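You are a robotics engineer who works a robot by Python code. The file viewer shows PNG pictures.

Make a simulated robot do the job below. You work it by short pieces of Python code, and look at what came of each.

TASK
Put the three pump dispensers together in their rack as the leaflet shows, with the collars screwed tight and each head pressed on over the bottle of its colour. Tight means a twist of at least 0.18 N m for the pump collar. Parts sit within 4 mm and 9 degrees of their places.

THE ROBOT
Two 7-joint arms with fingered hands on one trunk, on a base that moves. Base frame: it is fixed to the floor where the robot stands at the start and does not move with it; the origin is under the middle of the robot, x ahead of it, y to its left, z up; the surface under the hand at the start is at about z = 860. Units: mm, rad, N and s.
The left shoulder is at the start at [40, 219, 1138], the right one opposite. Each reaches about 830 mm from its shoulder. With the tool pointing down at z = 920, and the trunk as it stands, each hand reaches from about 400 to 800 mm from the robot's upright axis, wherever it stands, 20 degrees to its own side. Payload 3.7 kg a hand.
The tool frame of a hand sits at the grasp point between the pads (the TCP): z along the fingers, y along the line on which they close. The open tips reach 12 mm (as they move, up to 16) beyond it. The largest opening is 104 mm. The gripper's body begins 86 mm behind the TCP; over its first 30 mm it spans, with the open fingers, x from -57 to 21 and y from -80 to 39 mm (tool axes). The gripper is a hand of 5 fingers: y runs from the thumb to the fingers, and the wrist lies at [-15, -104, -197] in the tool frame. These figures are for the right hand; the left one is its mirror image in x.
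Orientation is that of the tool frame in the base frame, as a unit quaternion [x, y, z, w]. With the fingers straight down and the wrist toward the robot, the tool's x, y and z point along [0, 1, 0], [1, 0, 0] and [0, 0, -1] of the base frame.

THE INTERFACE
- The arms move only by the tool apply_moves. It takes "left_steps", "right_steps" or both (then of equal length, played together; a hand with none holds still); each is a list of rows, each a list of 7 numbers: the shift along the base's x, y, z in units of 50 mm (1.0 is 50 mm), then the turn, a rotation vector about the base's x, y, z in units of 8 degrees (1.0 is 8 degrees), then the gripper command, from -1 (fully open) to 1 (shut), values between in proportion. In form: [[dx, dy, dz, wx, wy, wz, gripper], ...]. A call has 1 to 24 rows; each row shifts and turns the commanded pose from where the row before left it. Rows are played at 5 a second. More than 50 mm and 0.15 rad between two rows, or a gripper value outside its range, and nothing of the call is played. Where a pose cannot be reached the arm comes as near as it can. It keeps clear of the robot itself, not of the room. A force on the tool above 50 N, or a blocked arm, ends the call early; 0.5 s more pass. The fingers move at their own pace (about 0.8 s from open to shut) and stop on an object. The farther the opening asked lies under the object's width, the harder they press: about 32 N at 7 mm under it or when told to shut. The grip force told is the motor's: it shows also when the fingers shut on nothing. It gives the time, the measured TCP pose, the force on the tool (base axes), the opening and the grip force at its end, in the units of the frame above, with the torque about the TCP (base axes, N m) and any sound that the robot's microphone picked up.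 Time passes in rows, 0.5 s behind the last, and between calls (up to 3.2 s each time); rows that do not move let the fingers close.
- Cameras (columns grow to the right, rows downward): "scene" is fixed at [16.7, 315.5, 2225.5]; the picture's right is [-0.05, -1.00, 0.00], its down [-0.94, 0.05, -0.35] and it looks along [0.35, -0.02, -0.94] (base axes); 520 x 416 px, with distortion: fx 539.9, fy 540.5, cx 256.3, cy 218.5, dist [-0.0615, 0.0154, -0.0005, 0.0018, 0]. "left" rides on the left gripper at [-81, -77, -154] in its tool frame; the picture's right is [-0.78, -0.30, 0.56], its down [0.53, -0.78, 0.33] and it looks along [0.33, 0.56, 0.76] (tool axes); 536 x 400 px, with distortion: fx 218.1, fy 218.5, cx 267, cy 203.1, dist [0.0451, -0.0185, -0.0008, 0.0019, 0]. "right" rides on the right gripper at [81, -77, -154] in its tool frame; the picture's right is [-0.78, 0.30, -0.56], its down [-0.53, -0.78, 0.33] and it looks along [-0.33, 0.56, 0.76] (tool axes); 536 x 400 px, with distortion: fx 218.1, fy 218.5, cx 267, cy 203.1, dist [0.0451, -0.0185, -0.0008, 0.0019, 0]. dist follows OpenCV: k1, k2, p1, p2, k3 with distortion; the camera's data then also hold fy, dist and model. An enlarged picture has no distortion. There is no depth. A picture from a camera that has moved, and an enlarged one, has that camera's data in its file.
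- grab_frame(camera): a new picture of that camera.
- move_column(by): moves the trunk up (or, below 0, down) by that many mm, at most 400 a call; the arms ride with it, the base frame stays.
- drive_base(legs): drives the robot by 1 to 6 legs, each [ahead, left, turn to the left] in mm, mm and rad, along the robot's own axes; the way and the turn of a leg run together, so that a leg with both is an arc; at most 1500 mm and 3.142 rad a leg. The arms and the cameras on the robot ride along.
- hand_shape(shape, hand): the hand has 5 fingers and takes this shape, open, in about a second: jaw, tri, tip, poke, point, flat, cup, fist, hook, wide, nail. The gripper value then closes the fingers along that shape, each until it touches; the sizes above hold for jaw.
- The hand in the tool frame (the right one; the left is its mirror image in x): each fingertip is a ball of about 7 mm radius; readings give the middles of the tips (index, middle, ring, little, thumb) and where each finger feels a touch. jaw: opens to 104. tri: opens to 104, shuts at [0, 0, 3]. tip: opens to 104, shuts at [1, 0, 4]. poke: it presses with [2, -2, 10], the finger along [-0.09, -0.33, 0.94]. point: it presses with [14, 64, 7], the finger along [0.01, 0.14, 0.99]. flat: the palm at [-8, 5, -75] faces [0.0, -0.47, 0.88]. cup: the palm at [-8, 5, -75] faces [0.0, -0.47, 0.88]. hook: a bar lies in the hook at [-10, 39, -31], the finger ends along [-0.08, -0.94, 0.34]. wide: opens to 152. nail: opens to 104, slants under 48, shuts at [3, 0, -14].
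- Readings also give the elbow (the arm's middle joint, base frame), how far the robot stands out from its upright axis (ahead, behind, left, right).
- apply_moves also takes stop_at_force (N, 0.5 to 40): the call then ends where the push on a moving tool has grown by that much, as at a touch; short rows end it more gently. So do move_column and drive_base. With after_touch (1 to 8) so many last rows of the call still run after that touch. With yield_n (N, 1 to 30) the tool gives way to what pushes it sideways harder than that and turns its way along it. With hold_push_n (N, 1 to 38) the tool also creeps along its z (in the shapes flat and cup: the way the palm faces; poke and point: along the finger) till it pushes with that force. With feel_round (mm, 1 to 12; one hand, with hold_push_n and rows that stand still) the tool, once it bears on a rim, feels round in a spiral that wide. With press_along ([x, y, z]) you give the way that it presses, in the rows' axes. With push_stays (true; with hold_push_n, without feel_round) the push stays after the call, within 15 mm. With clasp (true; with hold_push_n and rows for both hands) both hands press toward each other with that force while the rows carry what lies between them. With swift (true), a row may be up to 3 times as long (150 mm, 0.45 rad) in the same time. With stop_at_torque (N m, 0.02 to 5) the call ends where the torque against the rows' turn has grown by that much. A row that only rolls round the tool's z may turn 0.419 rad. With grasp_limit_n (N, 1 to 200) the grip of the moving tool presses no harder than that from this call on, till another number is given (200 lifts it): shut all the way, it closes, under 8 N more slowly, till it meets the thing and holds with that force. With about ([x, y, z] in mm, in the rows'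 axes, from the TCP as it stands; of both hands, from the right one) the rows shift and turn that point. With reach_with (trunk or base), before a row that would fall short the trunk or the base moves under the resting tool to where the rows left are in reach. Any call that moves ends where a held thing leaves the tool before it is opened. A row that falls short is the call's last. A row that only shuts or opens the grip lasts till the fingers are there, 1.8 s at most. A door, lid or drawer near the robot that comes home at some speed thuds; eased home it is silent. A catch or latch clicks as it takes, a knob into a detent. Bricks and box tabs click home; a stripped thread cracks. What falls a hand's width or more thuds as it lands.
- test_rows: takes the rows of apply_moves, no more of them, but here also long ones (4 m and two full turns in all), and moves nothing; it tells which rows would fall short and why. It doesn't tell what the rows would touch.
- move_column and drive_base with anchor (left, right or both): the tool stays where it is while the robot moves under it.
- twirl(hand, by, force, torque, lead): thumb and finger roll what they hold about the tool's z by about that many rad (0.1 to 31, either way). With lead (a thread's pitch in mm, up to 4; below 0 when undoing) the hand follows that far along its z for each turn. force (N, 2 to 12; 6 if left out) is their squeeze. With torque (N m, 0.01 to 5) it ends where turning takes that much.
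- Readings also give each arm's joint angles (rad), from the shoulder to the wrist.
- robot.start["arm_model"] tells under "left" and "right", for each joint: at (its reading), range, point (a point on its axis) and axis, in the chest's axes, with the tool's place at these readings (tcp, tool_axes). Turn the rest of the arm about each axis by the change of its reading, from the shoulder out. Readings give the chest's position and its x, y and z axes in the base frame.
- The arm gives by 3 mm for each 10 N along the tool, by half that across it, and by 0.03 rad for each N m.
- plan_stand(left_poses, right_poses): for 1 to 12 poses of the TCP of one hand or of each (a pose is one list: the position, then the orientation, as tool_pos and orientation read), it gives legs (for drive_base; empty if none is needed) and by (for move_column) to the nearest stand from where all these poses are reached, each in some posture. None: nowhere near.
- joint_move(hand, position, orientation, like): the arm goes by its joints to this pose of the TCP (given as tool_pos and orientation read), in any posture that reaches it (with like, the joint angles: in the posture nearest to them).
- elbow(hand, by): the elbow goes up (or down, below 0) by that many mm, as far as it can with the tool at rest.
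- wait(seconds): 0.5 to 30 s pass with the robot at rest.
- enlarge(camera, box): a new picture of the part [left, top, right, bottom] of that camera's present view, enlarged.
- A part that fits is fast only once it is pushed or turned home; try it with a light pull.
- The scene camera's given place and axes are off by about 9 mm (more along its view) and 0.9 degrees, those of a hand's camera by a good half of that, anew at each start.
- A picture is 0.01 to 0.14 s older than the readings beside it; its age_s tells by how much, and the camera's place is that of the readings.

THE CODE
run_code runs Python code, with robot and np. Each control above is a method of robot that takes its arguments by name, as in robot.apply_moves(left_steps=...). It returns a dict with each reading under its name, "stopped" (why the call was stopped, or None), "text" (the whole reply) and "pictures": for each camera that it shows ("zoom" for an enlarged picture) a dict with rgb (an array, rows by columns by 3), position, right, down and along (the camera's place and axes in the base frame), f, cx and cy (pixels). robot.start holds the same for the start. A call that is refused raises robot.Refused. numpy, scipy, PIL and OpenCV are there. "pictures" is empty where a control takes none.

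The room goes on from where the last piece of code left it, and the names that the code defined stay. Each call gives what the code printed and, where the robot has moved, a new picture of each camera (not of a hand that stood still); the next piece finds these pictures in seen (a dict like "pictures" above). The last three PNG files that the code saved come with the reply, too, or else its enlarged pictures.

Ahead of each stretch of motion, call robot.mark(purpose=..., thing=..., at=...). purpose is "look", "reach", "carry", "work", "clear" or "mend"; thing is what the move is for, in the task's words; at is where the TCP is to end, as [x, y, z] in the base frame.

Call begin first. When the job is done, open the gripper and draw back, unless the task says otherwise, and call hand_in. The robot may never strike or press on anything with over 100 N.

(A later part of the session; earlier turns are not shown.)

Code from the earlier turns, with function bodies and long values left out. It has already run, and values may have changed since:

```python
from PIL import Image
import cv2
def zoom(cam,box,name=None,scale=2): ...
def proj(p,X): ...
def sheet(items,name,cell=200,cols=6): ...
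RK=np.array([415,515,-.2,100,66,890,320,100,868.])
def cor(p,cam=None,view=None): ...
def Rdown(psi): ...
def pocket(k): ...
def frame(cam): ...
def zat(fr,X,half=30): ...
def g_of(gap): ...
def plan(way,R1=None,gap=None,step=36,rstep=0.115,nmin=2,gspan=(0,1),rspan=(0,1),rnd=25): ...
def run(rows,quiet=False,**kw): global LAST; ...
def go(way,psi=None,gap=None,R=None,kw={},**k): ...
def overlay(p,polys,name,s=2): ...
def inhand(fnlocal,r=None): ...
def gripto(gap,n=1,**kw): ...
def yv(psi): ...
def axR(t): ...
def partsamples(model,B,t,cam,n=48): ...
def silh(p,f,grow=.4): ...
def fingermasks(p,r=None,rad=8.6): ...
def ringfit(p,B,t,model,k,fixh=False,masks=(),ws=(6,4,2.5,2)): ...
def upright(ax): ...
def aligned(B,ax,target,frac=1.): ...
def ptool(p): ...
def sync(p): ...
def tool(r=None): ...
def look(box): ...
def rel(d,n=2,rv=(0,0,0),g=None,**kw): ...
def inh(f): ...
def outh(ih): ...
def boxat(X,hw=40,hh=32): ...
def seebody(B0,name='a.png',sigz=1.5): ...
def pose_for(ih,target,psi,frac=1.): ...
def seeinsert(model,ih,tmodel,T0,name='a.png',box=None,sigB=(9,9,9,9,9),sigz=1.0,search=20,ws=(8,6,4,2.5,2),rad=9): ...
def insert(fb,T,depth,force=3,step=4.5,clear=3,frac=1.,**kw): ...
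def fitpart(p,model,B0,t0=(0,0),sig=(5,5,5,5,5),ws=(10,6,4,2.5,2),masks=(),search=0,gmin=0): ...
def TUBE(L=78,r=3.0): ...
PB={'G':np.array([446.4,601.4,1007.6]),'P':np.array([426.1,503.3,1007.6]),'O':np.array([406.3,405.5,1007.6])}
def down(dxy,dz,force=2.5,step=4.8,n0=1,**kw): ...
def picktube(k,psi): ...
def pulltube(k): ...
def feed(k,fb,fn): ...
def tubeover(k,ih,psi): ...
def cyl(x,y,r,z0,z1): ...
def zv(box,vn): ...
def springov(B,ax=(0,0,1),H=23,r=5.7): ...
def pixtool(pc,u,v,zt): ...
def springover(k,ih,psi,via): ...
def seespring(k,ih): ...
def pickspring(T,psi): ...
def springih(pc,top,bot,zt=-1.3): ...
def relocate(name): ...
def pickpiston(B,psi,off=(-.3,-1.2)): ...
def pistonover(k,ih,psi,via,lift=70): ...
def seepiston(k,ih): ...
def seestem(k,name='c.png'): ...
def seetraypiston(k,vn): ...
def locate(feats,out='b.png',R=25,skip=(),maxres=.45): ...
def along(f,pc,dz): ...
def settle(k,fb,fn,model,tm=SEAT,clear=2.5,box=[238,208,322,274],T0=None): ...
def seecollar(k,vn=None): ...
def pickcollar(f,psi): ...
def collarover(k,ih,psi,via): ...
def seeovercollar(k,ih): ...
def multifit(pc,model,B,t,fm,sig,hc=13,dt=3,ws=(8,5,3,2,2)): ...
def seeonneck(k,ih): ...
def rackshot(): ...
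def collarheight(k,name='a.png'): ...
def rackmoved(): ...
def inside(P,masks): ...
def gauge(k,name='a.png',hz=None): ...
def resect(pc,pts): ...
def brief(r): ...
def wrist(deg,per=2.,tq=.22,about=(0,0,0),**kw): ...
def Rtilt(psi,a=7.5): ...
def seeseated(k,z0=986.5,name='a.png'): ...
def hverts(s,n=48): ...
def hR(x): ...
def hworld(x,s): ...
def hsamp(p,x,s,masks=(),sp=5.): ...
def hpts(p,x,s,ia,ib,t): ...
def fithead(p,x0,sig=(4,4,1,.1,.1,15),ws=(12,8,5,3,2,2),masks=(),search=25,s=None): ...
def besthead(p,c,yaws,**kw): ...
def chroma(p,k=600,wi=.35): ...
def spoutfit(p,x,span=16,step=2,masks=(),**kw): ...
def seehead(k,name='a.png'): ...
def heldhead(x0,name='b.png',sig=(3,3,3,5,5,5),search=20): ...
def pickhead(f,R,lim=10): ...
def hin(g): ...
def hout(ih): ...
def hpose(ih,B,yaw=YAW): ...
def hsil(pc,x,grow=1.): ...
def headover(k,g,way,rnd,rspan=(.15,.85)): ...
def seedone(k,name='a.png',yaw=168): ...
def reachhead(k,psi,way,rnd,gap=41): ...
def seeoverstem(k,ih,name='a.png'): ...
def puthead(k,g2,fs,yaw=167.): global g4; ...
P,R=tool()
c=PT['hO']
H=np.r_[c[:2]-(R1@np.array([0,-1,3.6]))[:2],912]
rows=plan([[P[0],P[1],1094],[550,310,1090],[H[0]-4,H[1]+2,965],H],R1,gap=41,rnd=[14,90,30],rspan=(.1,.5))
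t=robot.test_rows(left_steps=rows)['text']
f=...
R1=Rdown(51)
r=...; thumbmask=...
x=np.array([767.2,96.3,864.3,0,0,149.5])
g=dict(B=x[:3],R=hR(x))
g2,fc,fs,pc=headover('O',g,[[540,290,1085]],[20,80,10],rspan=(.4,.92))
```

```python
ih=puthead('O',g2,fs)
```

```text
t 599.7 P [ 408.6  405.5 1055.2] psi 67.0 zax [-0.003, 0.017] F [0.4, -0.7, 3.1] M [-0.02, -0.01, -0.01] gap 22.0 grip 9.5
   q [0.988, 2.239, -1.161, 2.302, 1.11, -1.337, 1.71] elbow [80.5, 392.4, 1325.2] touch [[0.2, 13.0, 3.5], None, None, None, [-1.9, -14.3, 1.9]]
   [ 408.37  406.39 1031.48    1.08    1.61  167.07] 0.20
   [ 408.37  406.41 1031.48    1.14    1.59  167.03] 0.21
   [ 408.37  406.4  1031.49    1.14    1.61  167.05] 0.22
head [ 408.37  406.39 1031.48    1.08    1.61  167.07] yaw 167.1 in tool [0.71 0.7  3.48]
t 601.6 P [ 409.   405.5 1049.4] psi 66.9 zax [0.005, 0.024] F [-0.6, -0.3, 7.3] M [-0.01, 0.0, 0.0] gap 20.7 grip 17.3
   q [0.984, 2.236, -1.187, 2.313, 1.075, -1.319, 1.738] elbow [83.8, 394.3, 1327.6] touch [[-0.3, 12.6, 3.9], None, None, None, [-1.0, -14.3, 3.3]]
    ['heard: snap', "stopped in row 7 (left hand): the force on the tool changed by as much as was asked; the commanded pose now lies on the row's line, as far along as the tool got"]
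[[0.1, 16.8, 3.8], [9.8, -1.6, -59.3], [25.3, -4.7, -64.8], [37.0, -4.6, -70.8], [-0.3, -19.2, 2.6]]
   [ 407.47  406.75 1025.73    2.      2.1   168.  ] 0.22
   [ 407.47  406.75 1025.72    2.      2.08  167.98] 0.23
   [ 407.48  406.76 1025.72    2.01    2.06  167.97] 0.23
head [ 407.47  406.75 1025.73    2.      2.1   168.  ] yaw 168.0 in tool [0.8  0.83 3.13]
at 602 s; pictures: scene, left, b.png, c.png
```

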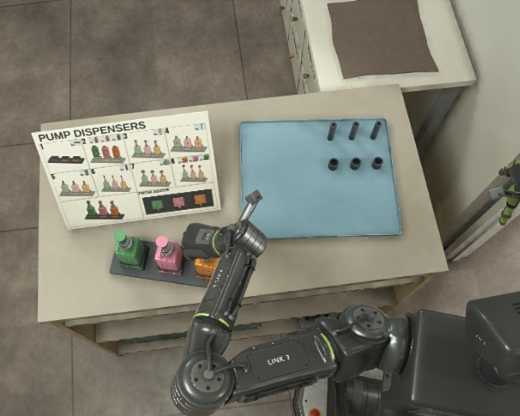

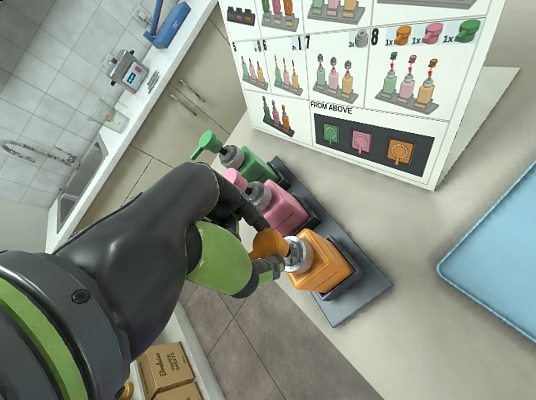

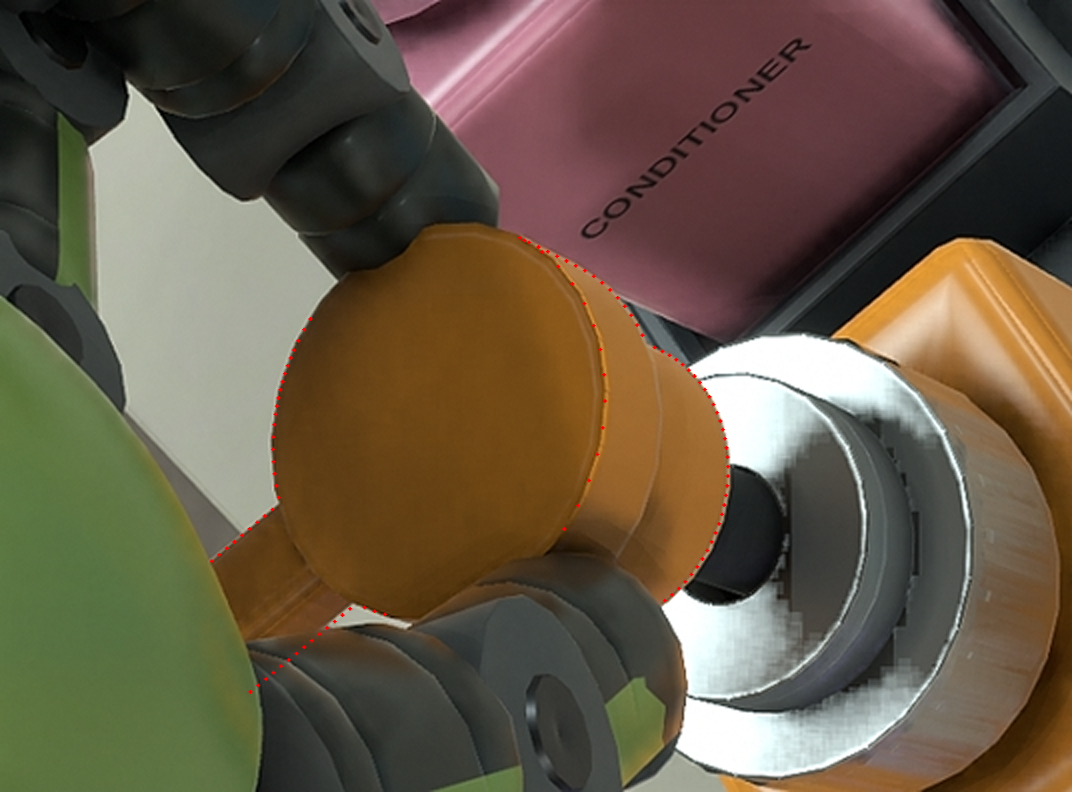

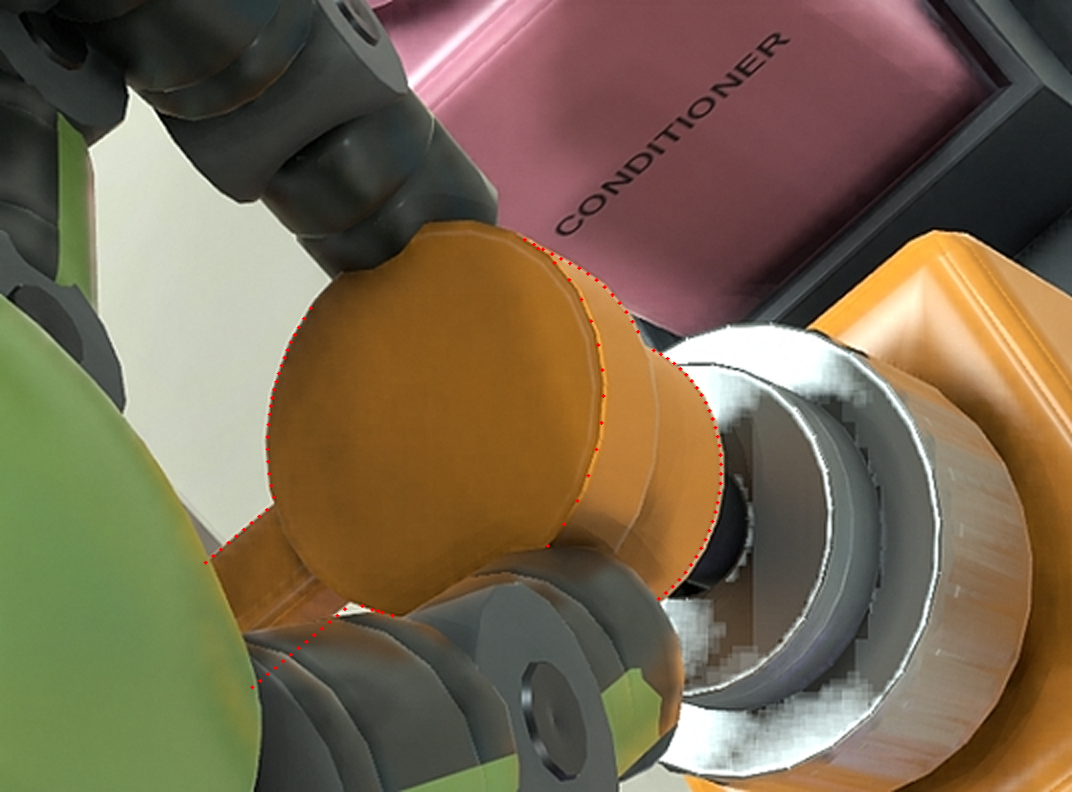

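```python
robot.mark(purpose='clear',thing='orange head',at=[600,190,1100])
r=run([[-.3/50,.3/50,2.5/50,0,0,0,1.],[-.3/50,.3/50,2/50,0,0,0,g_of(26)],[0,0,0,0,0,0,g_of(42)]])
g3,fc,pc=seedone('O','c.png')
P,R=tool()
rows=plan([[P[0],P[1],1102],[500,310,1105],[600,190,1100]],Rdown(45),gap=104,rnd=[16,60],rspan=(.15,.8),gspan=(.25,.9))
t=robot.test_rows(left_steps=rows)['text'];print(t)
if t.startswith('every'):
    r=run(rows);pS=zoom('scene',[105,222,245,300],'b.png')
```

```text
t 603.4 P [ 406.1  405.3 1050.3] psi 67.2 zax [-0.005, 0.013] F [1.1, 0.5, -1.0] M [0.01, 0.03, 0.01] gap 42.0 grip 0.0
   q [0.984, 2.244, -1.176, 2.311, 1.1, -1.325, 1.721] elbow [79.9, 393.4, 1326.0] touch None
head [ 405.51  406.71 1025.76    2.16    0.18  167.21] res 0.30 collar [406.38 407.07 985.14] res 0.67 foot over collar top 14.9
every row is in reach
left fingertips at the last pose, as now bent (base frame): [[621.0, 210.0, 1097.0], [591.0, 193.0, 1149.0], [578.0, 202.0, 1157.0], [569.0, 209.0, 1163.0], [579.0, 168.0, 1098.0]]
t 606.3 P [ 601.   188.7 1101. ] psi 45.0 zax [0.001, -0.003] F [-0.1, 0.0, -0.3] M [-0.01, 0.0, 0.0] gap 97.4 grip 0.0
   q [1.257, 1.194, -0.916, 2.002, 0.913, -2.014, 1.534] elbow [357.4, 349.7, 1192.0] touch None
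at 606 s; pictures: scene, left, c.png, b.png
```

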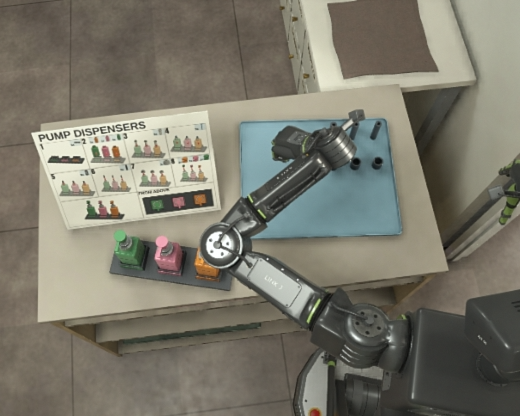

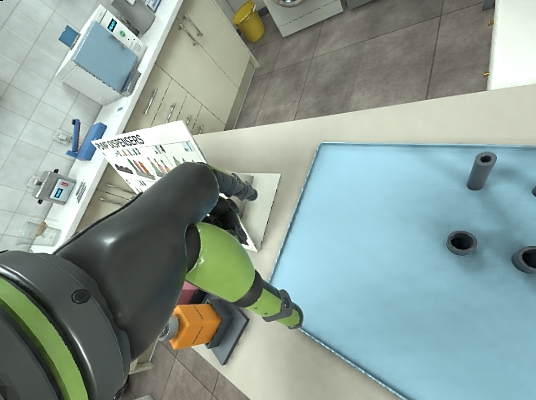

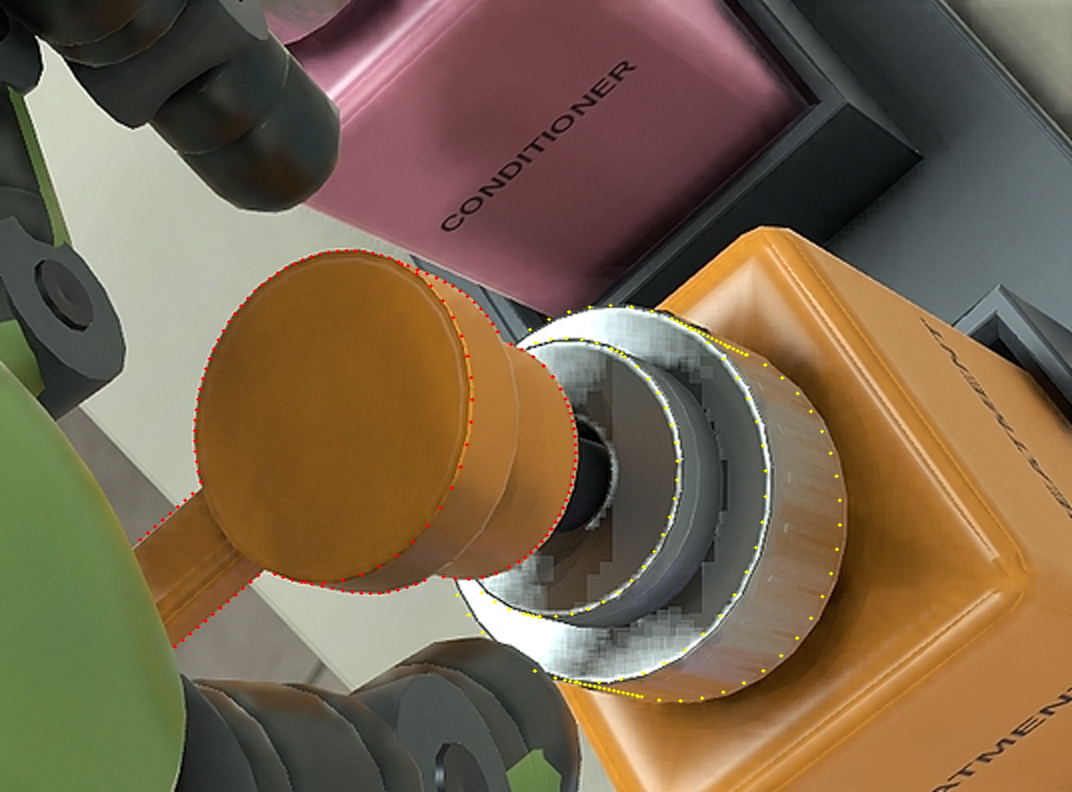

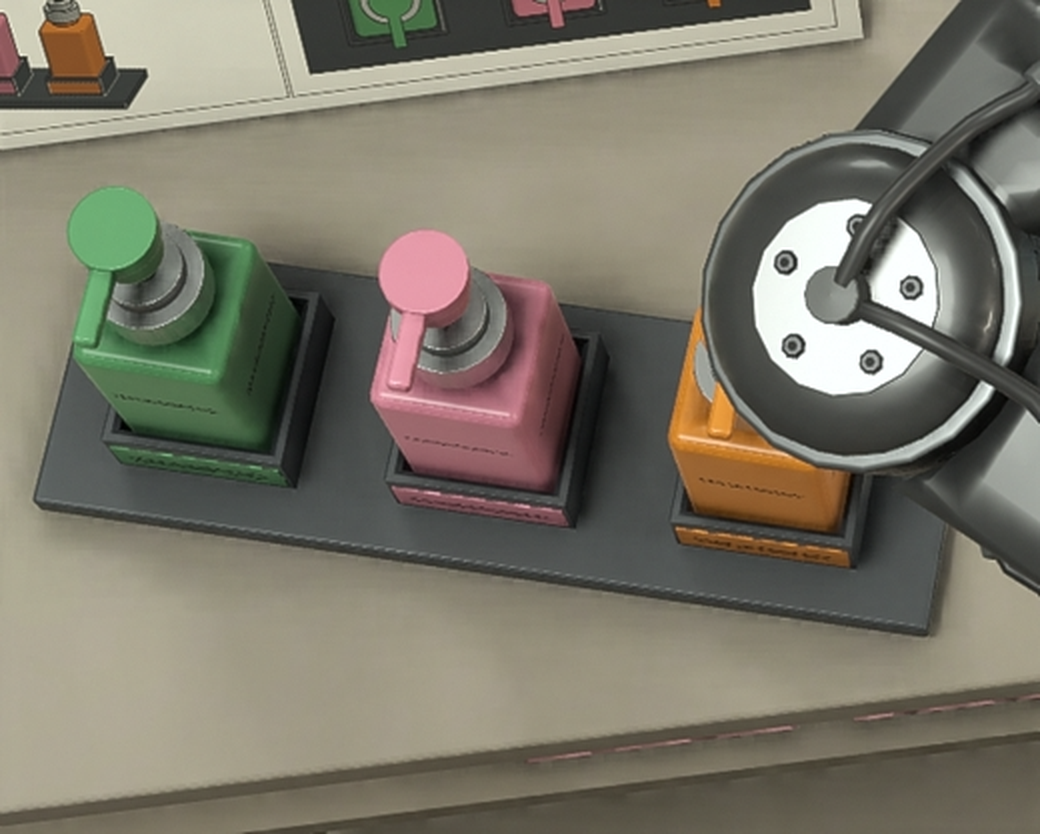

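```python
robot.mark(purpose='clear',thing='pump dispensers',at=[680,80,1090])
rows=plan([[680,80,1090]],Rdown(15),gap=104);t=robot.test_rows(left_steps=rows)['text'];print(t)
if t.startswith('every'):
    r=run(rows);pS=zoom('scene',[105,222,245,300],'b.png');items=[]
    for k in 'GPO':
        fr=frame('scene');pz=chroma(cor(zat(fr,PB[k]+[-5,0,25],22)))
        F=[fithead(pz,[*PB[k][:2],1026.5,0,0,y],sig=(4,4,.3,.3,.3,8),ws=(6,4,3,2,2),search=14) for y in(163,167,171)];f=min(F,key=lambda f:f['res'])
        print(k,f['x'],'res %.2f'%f['res'],'pocket',np.round(pocket(k),1),'rack front',180+np.degrees(RK[2]));items.append((pz,f['q'],k))
    sheet(items,'a.png',340,3)
```

```text
every row is in reach
left fingertips at the last pose, as now bent (base frame): [[736.0, 96.0, 1088.0], [673.0, 88.0, 1137.0], [666.0, 103.0, 1145.0], [662.0, 114.0, 1152.0], [622.0, 65.0, 1088.0]]
t 608.6 P [ 680.    81.1 1089.6] psi 14.9 zax [-0.003, 0.002] F [-0.3, 0.3, -0.5] M [-0.04, 0.0, 0.03] gap 97.4 grip 0.0
   q [1.319, 0.937, -0.998, 1.759, 0.862, -1.712, 1.112] elbow [414.5, 290.6, 1178.0] touch None
G [ 447.31  602.4  1026.5     0.     -0.04  167.48] res 0.16 pocket [447.3 602.3] rack front 168.565823353022
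P [ 427.51  504.59 1026.51   -0.01    0.01  167.27] res 0.18 pocket [427.5 504.2] rack front 168.565823353022
O [ 406.61  405.58 1026.5     0.03   -0.06  166.71] res 0.28 pocket [407.7 406.1] rack front 168.565823353022
at 611 s; pictures: scene, left, b.png, a.png
```

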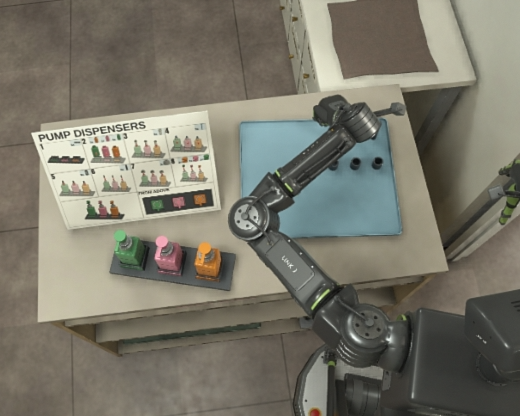

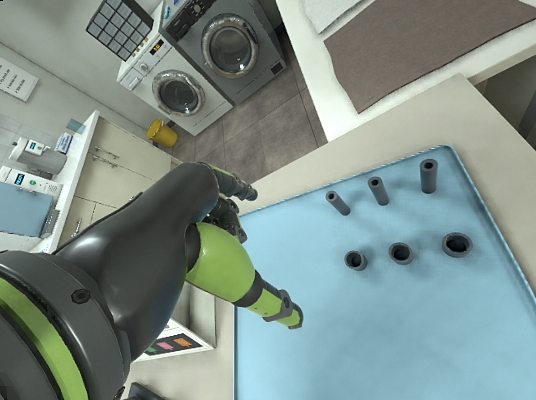

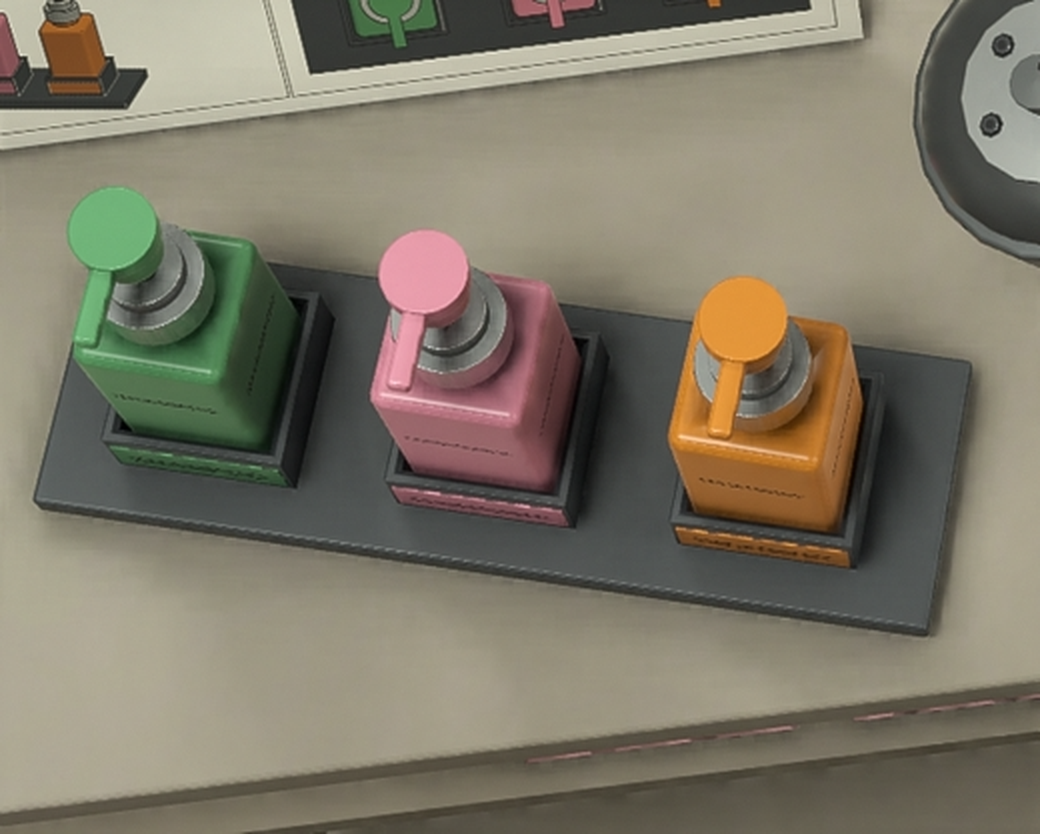

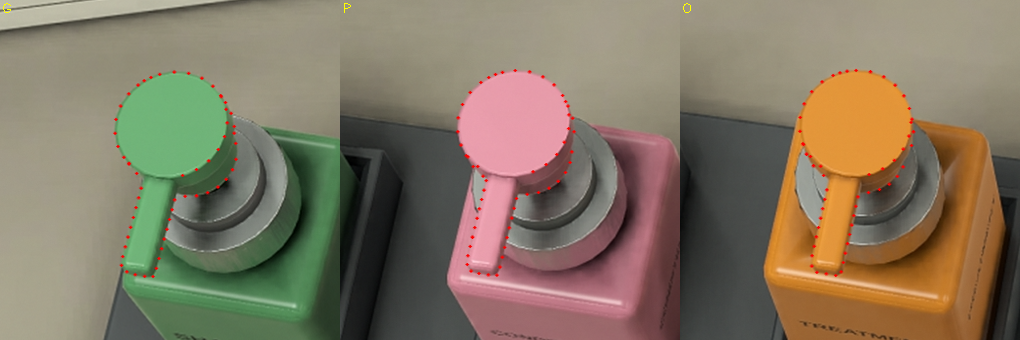

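```python
a=robot.start['pictures']['scene']['rgb'];fr=frame('scene');b=fr['rgb']
Image.fromarray(np.hstack([a,b])).resize((1560,624),Image.LANCZOS).save('a.png')
ga,gb=[cv2.cvtColor(i,cv2.COLOR_RGB2GRAY) for i in(a,b)]
pts=np.array([[40,136],[150,122],[203,116],[214,205],[72,224],[244,235],[398,231],[377,163]],np.float32)
q,st,_=cv2.calcOpticalFlowPyrLK(ga,gb,pts[:,None],None,winSize=(15,15),maxLevel=1)
for p_,q_ in zip(pts,q[:,0]):print(p_,np.round(q_-p_,1),'px')
```

```text
[ 40. 136.] [-1.2  0.4] px
[150. 122.] [-1.4  0.6] px
[203. 116.] [-1.8  0.7] px
[214. 205.] [ 86.  -49.6] px
[ 72. 224.] [-0.9 -0.4] px
[244. 235.] [ 46.1 -78.6] px
[398. 231.] [12.3 37.9] px
[377. 163.] [ 2.2 -5.3] px
at 613 s; pictures: a.png
```

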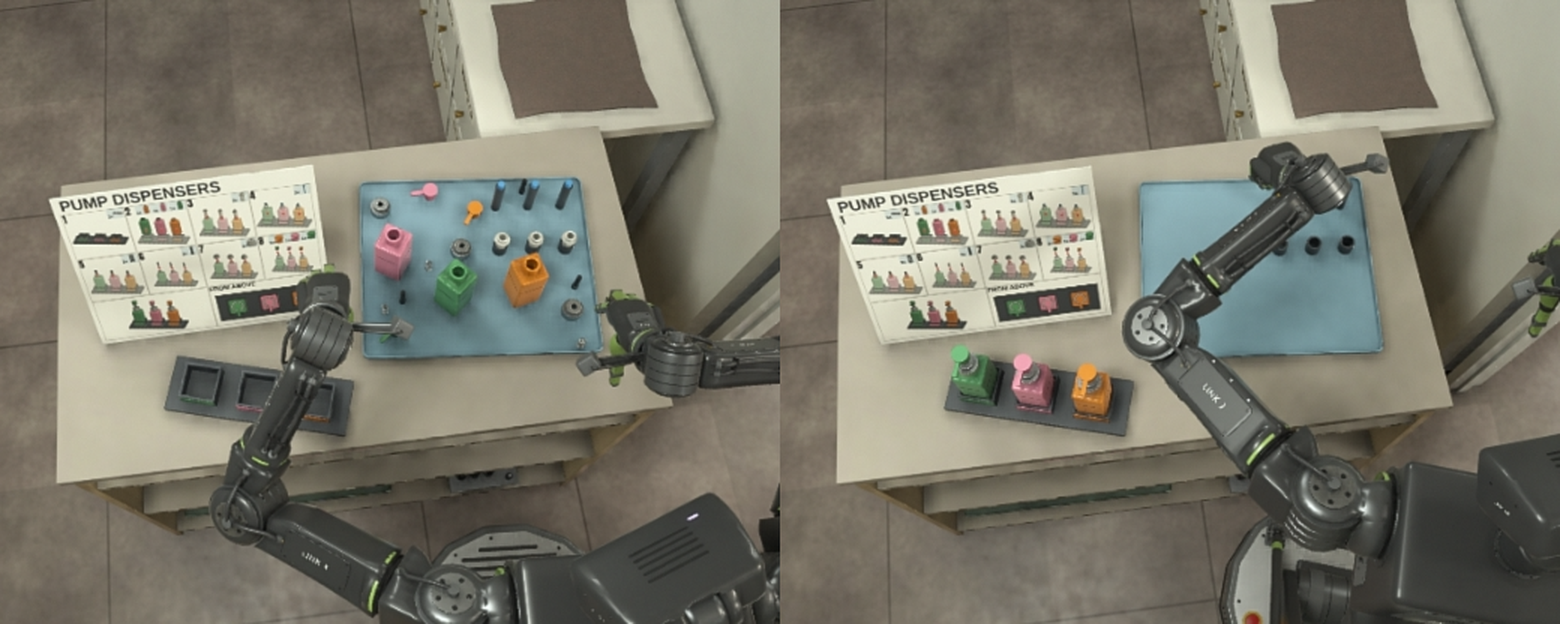

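Request:
hand_in()

```text
Handed in.
```

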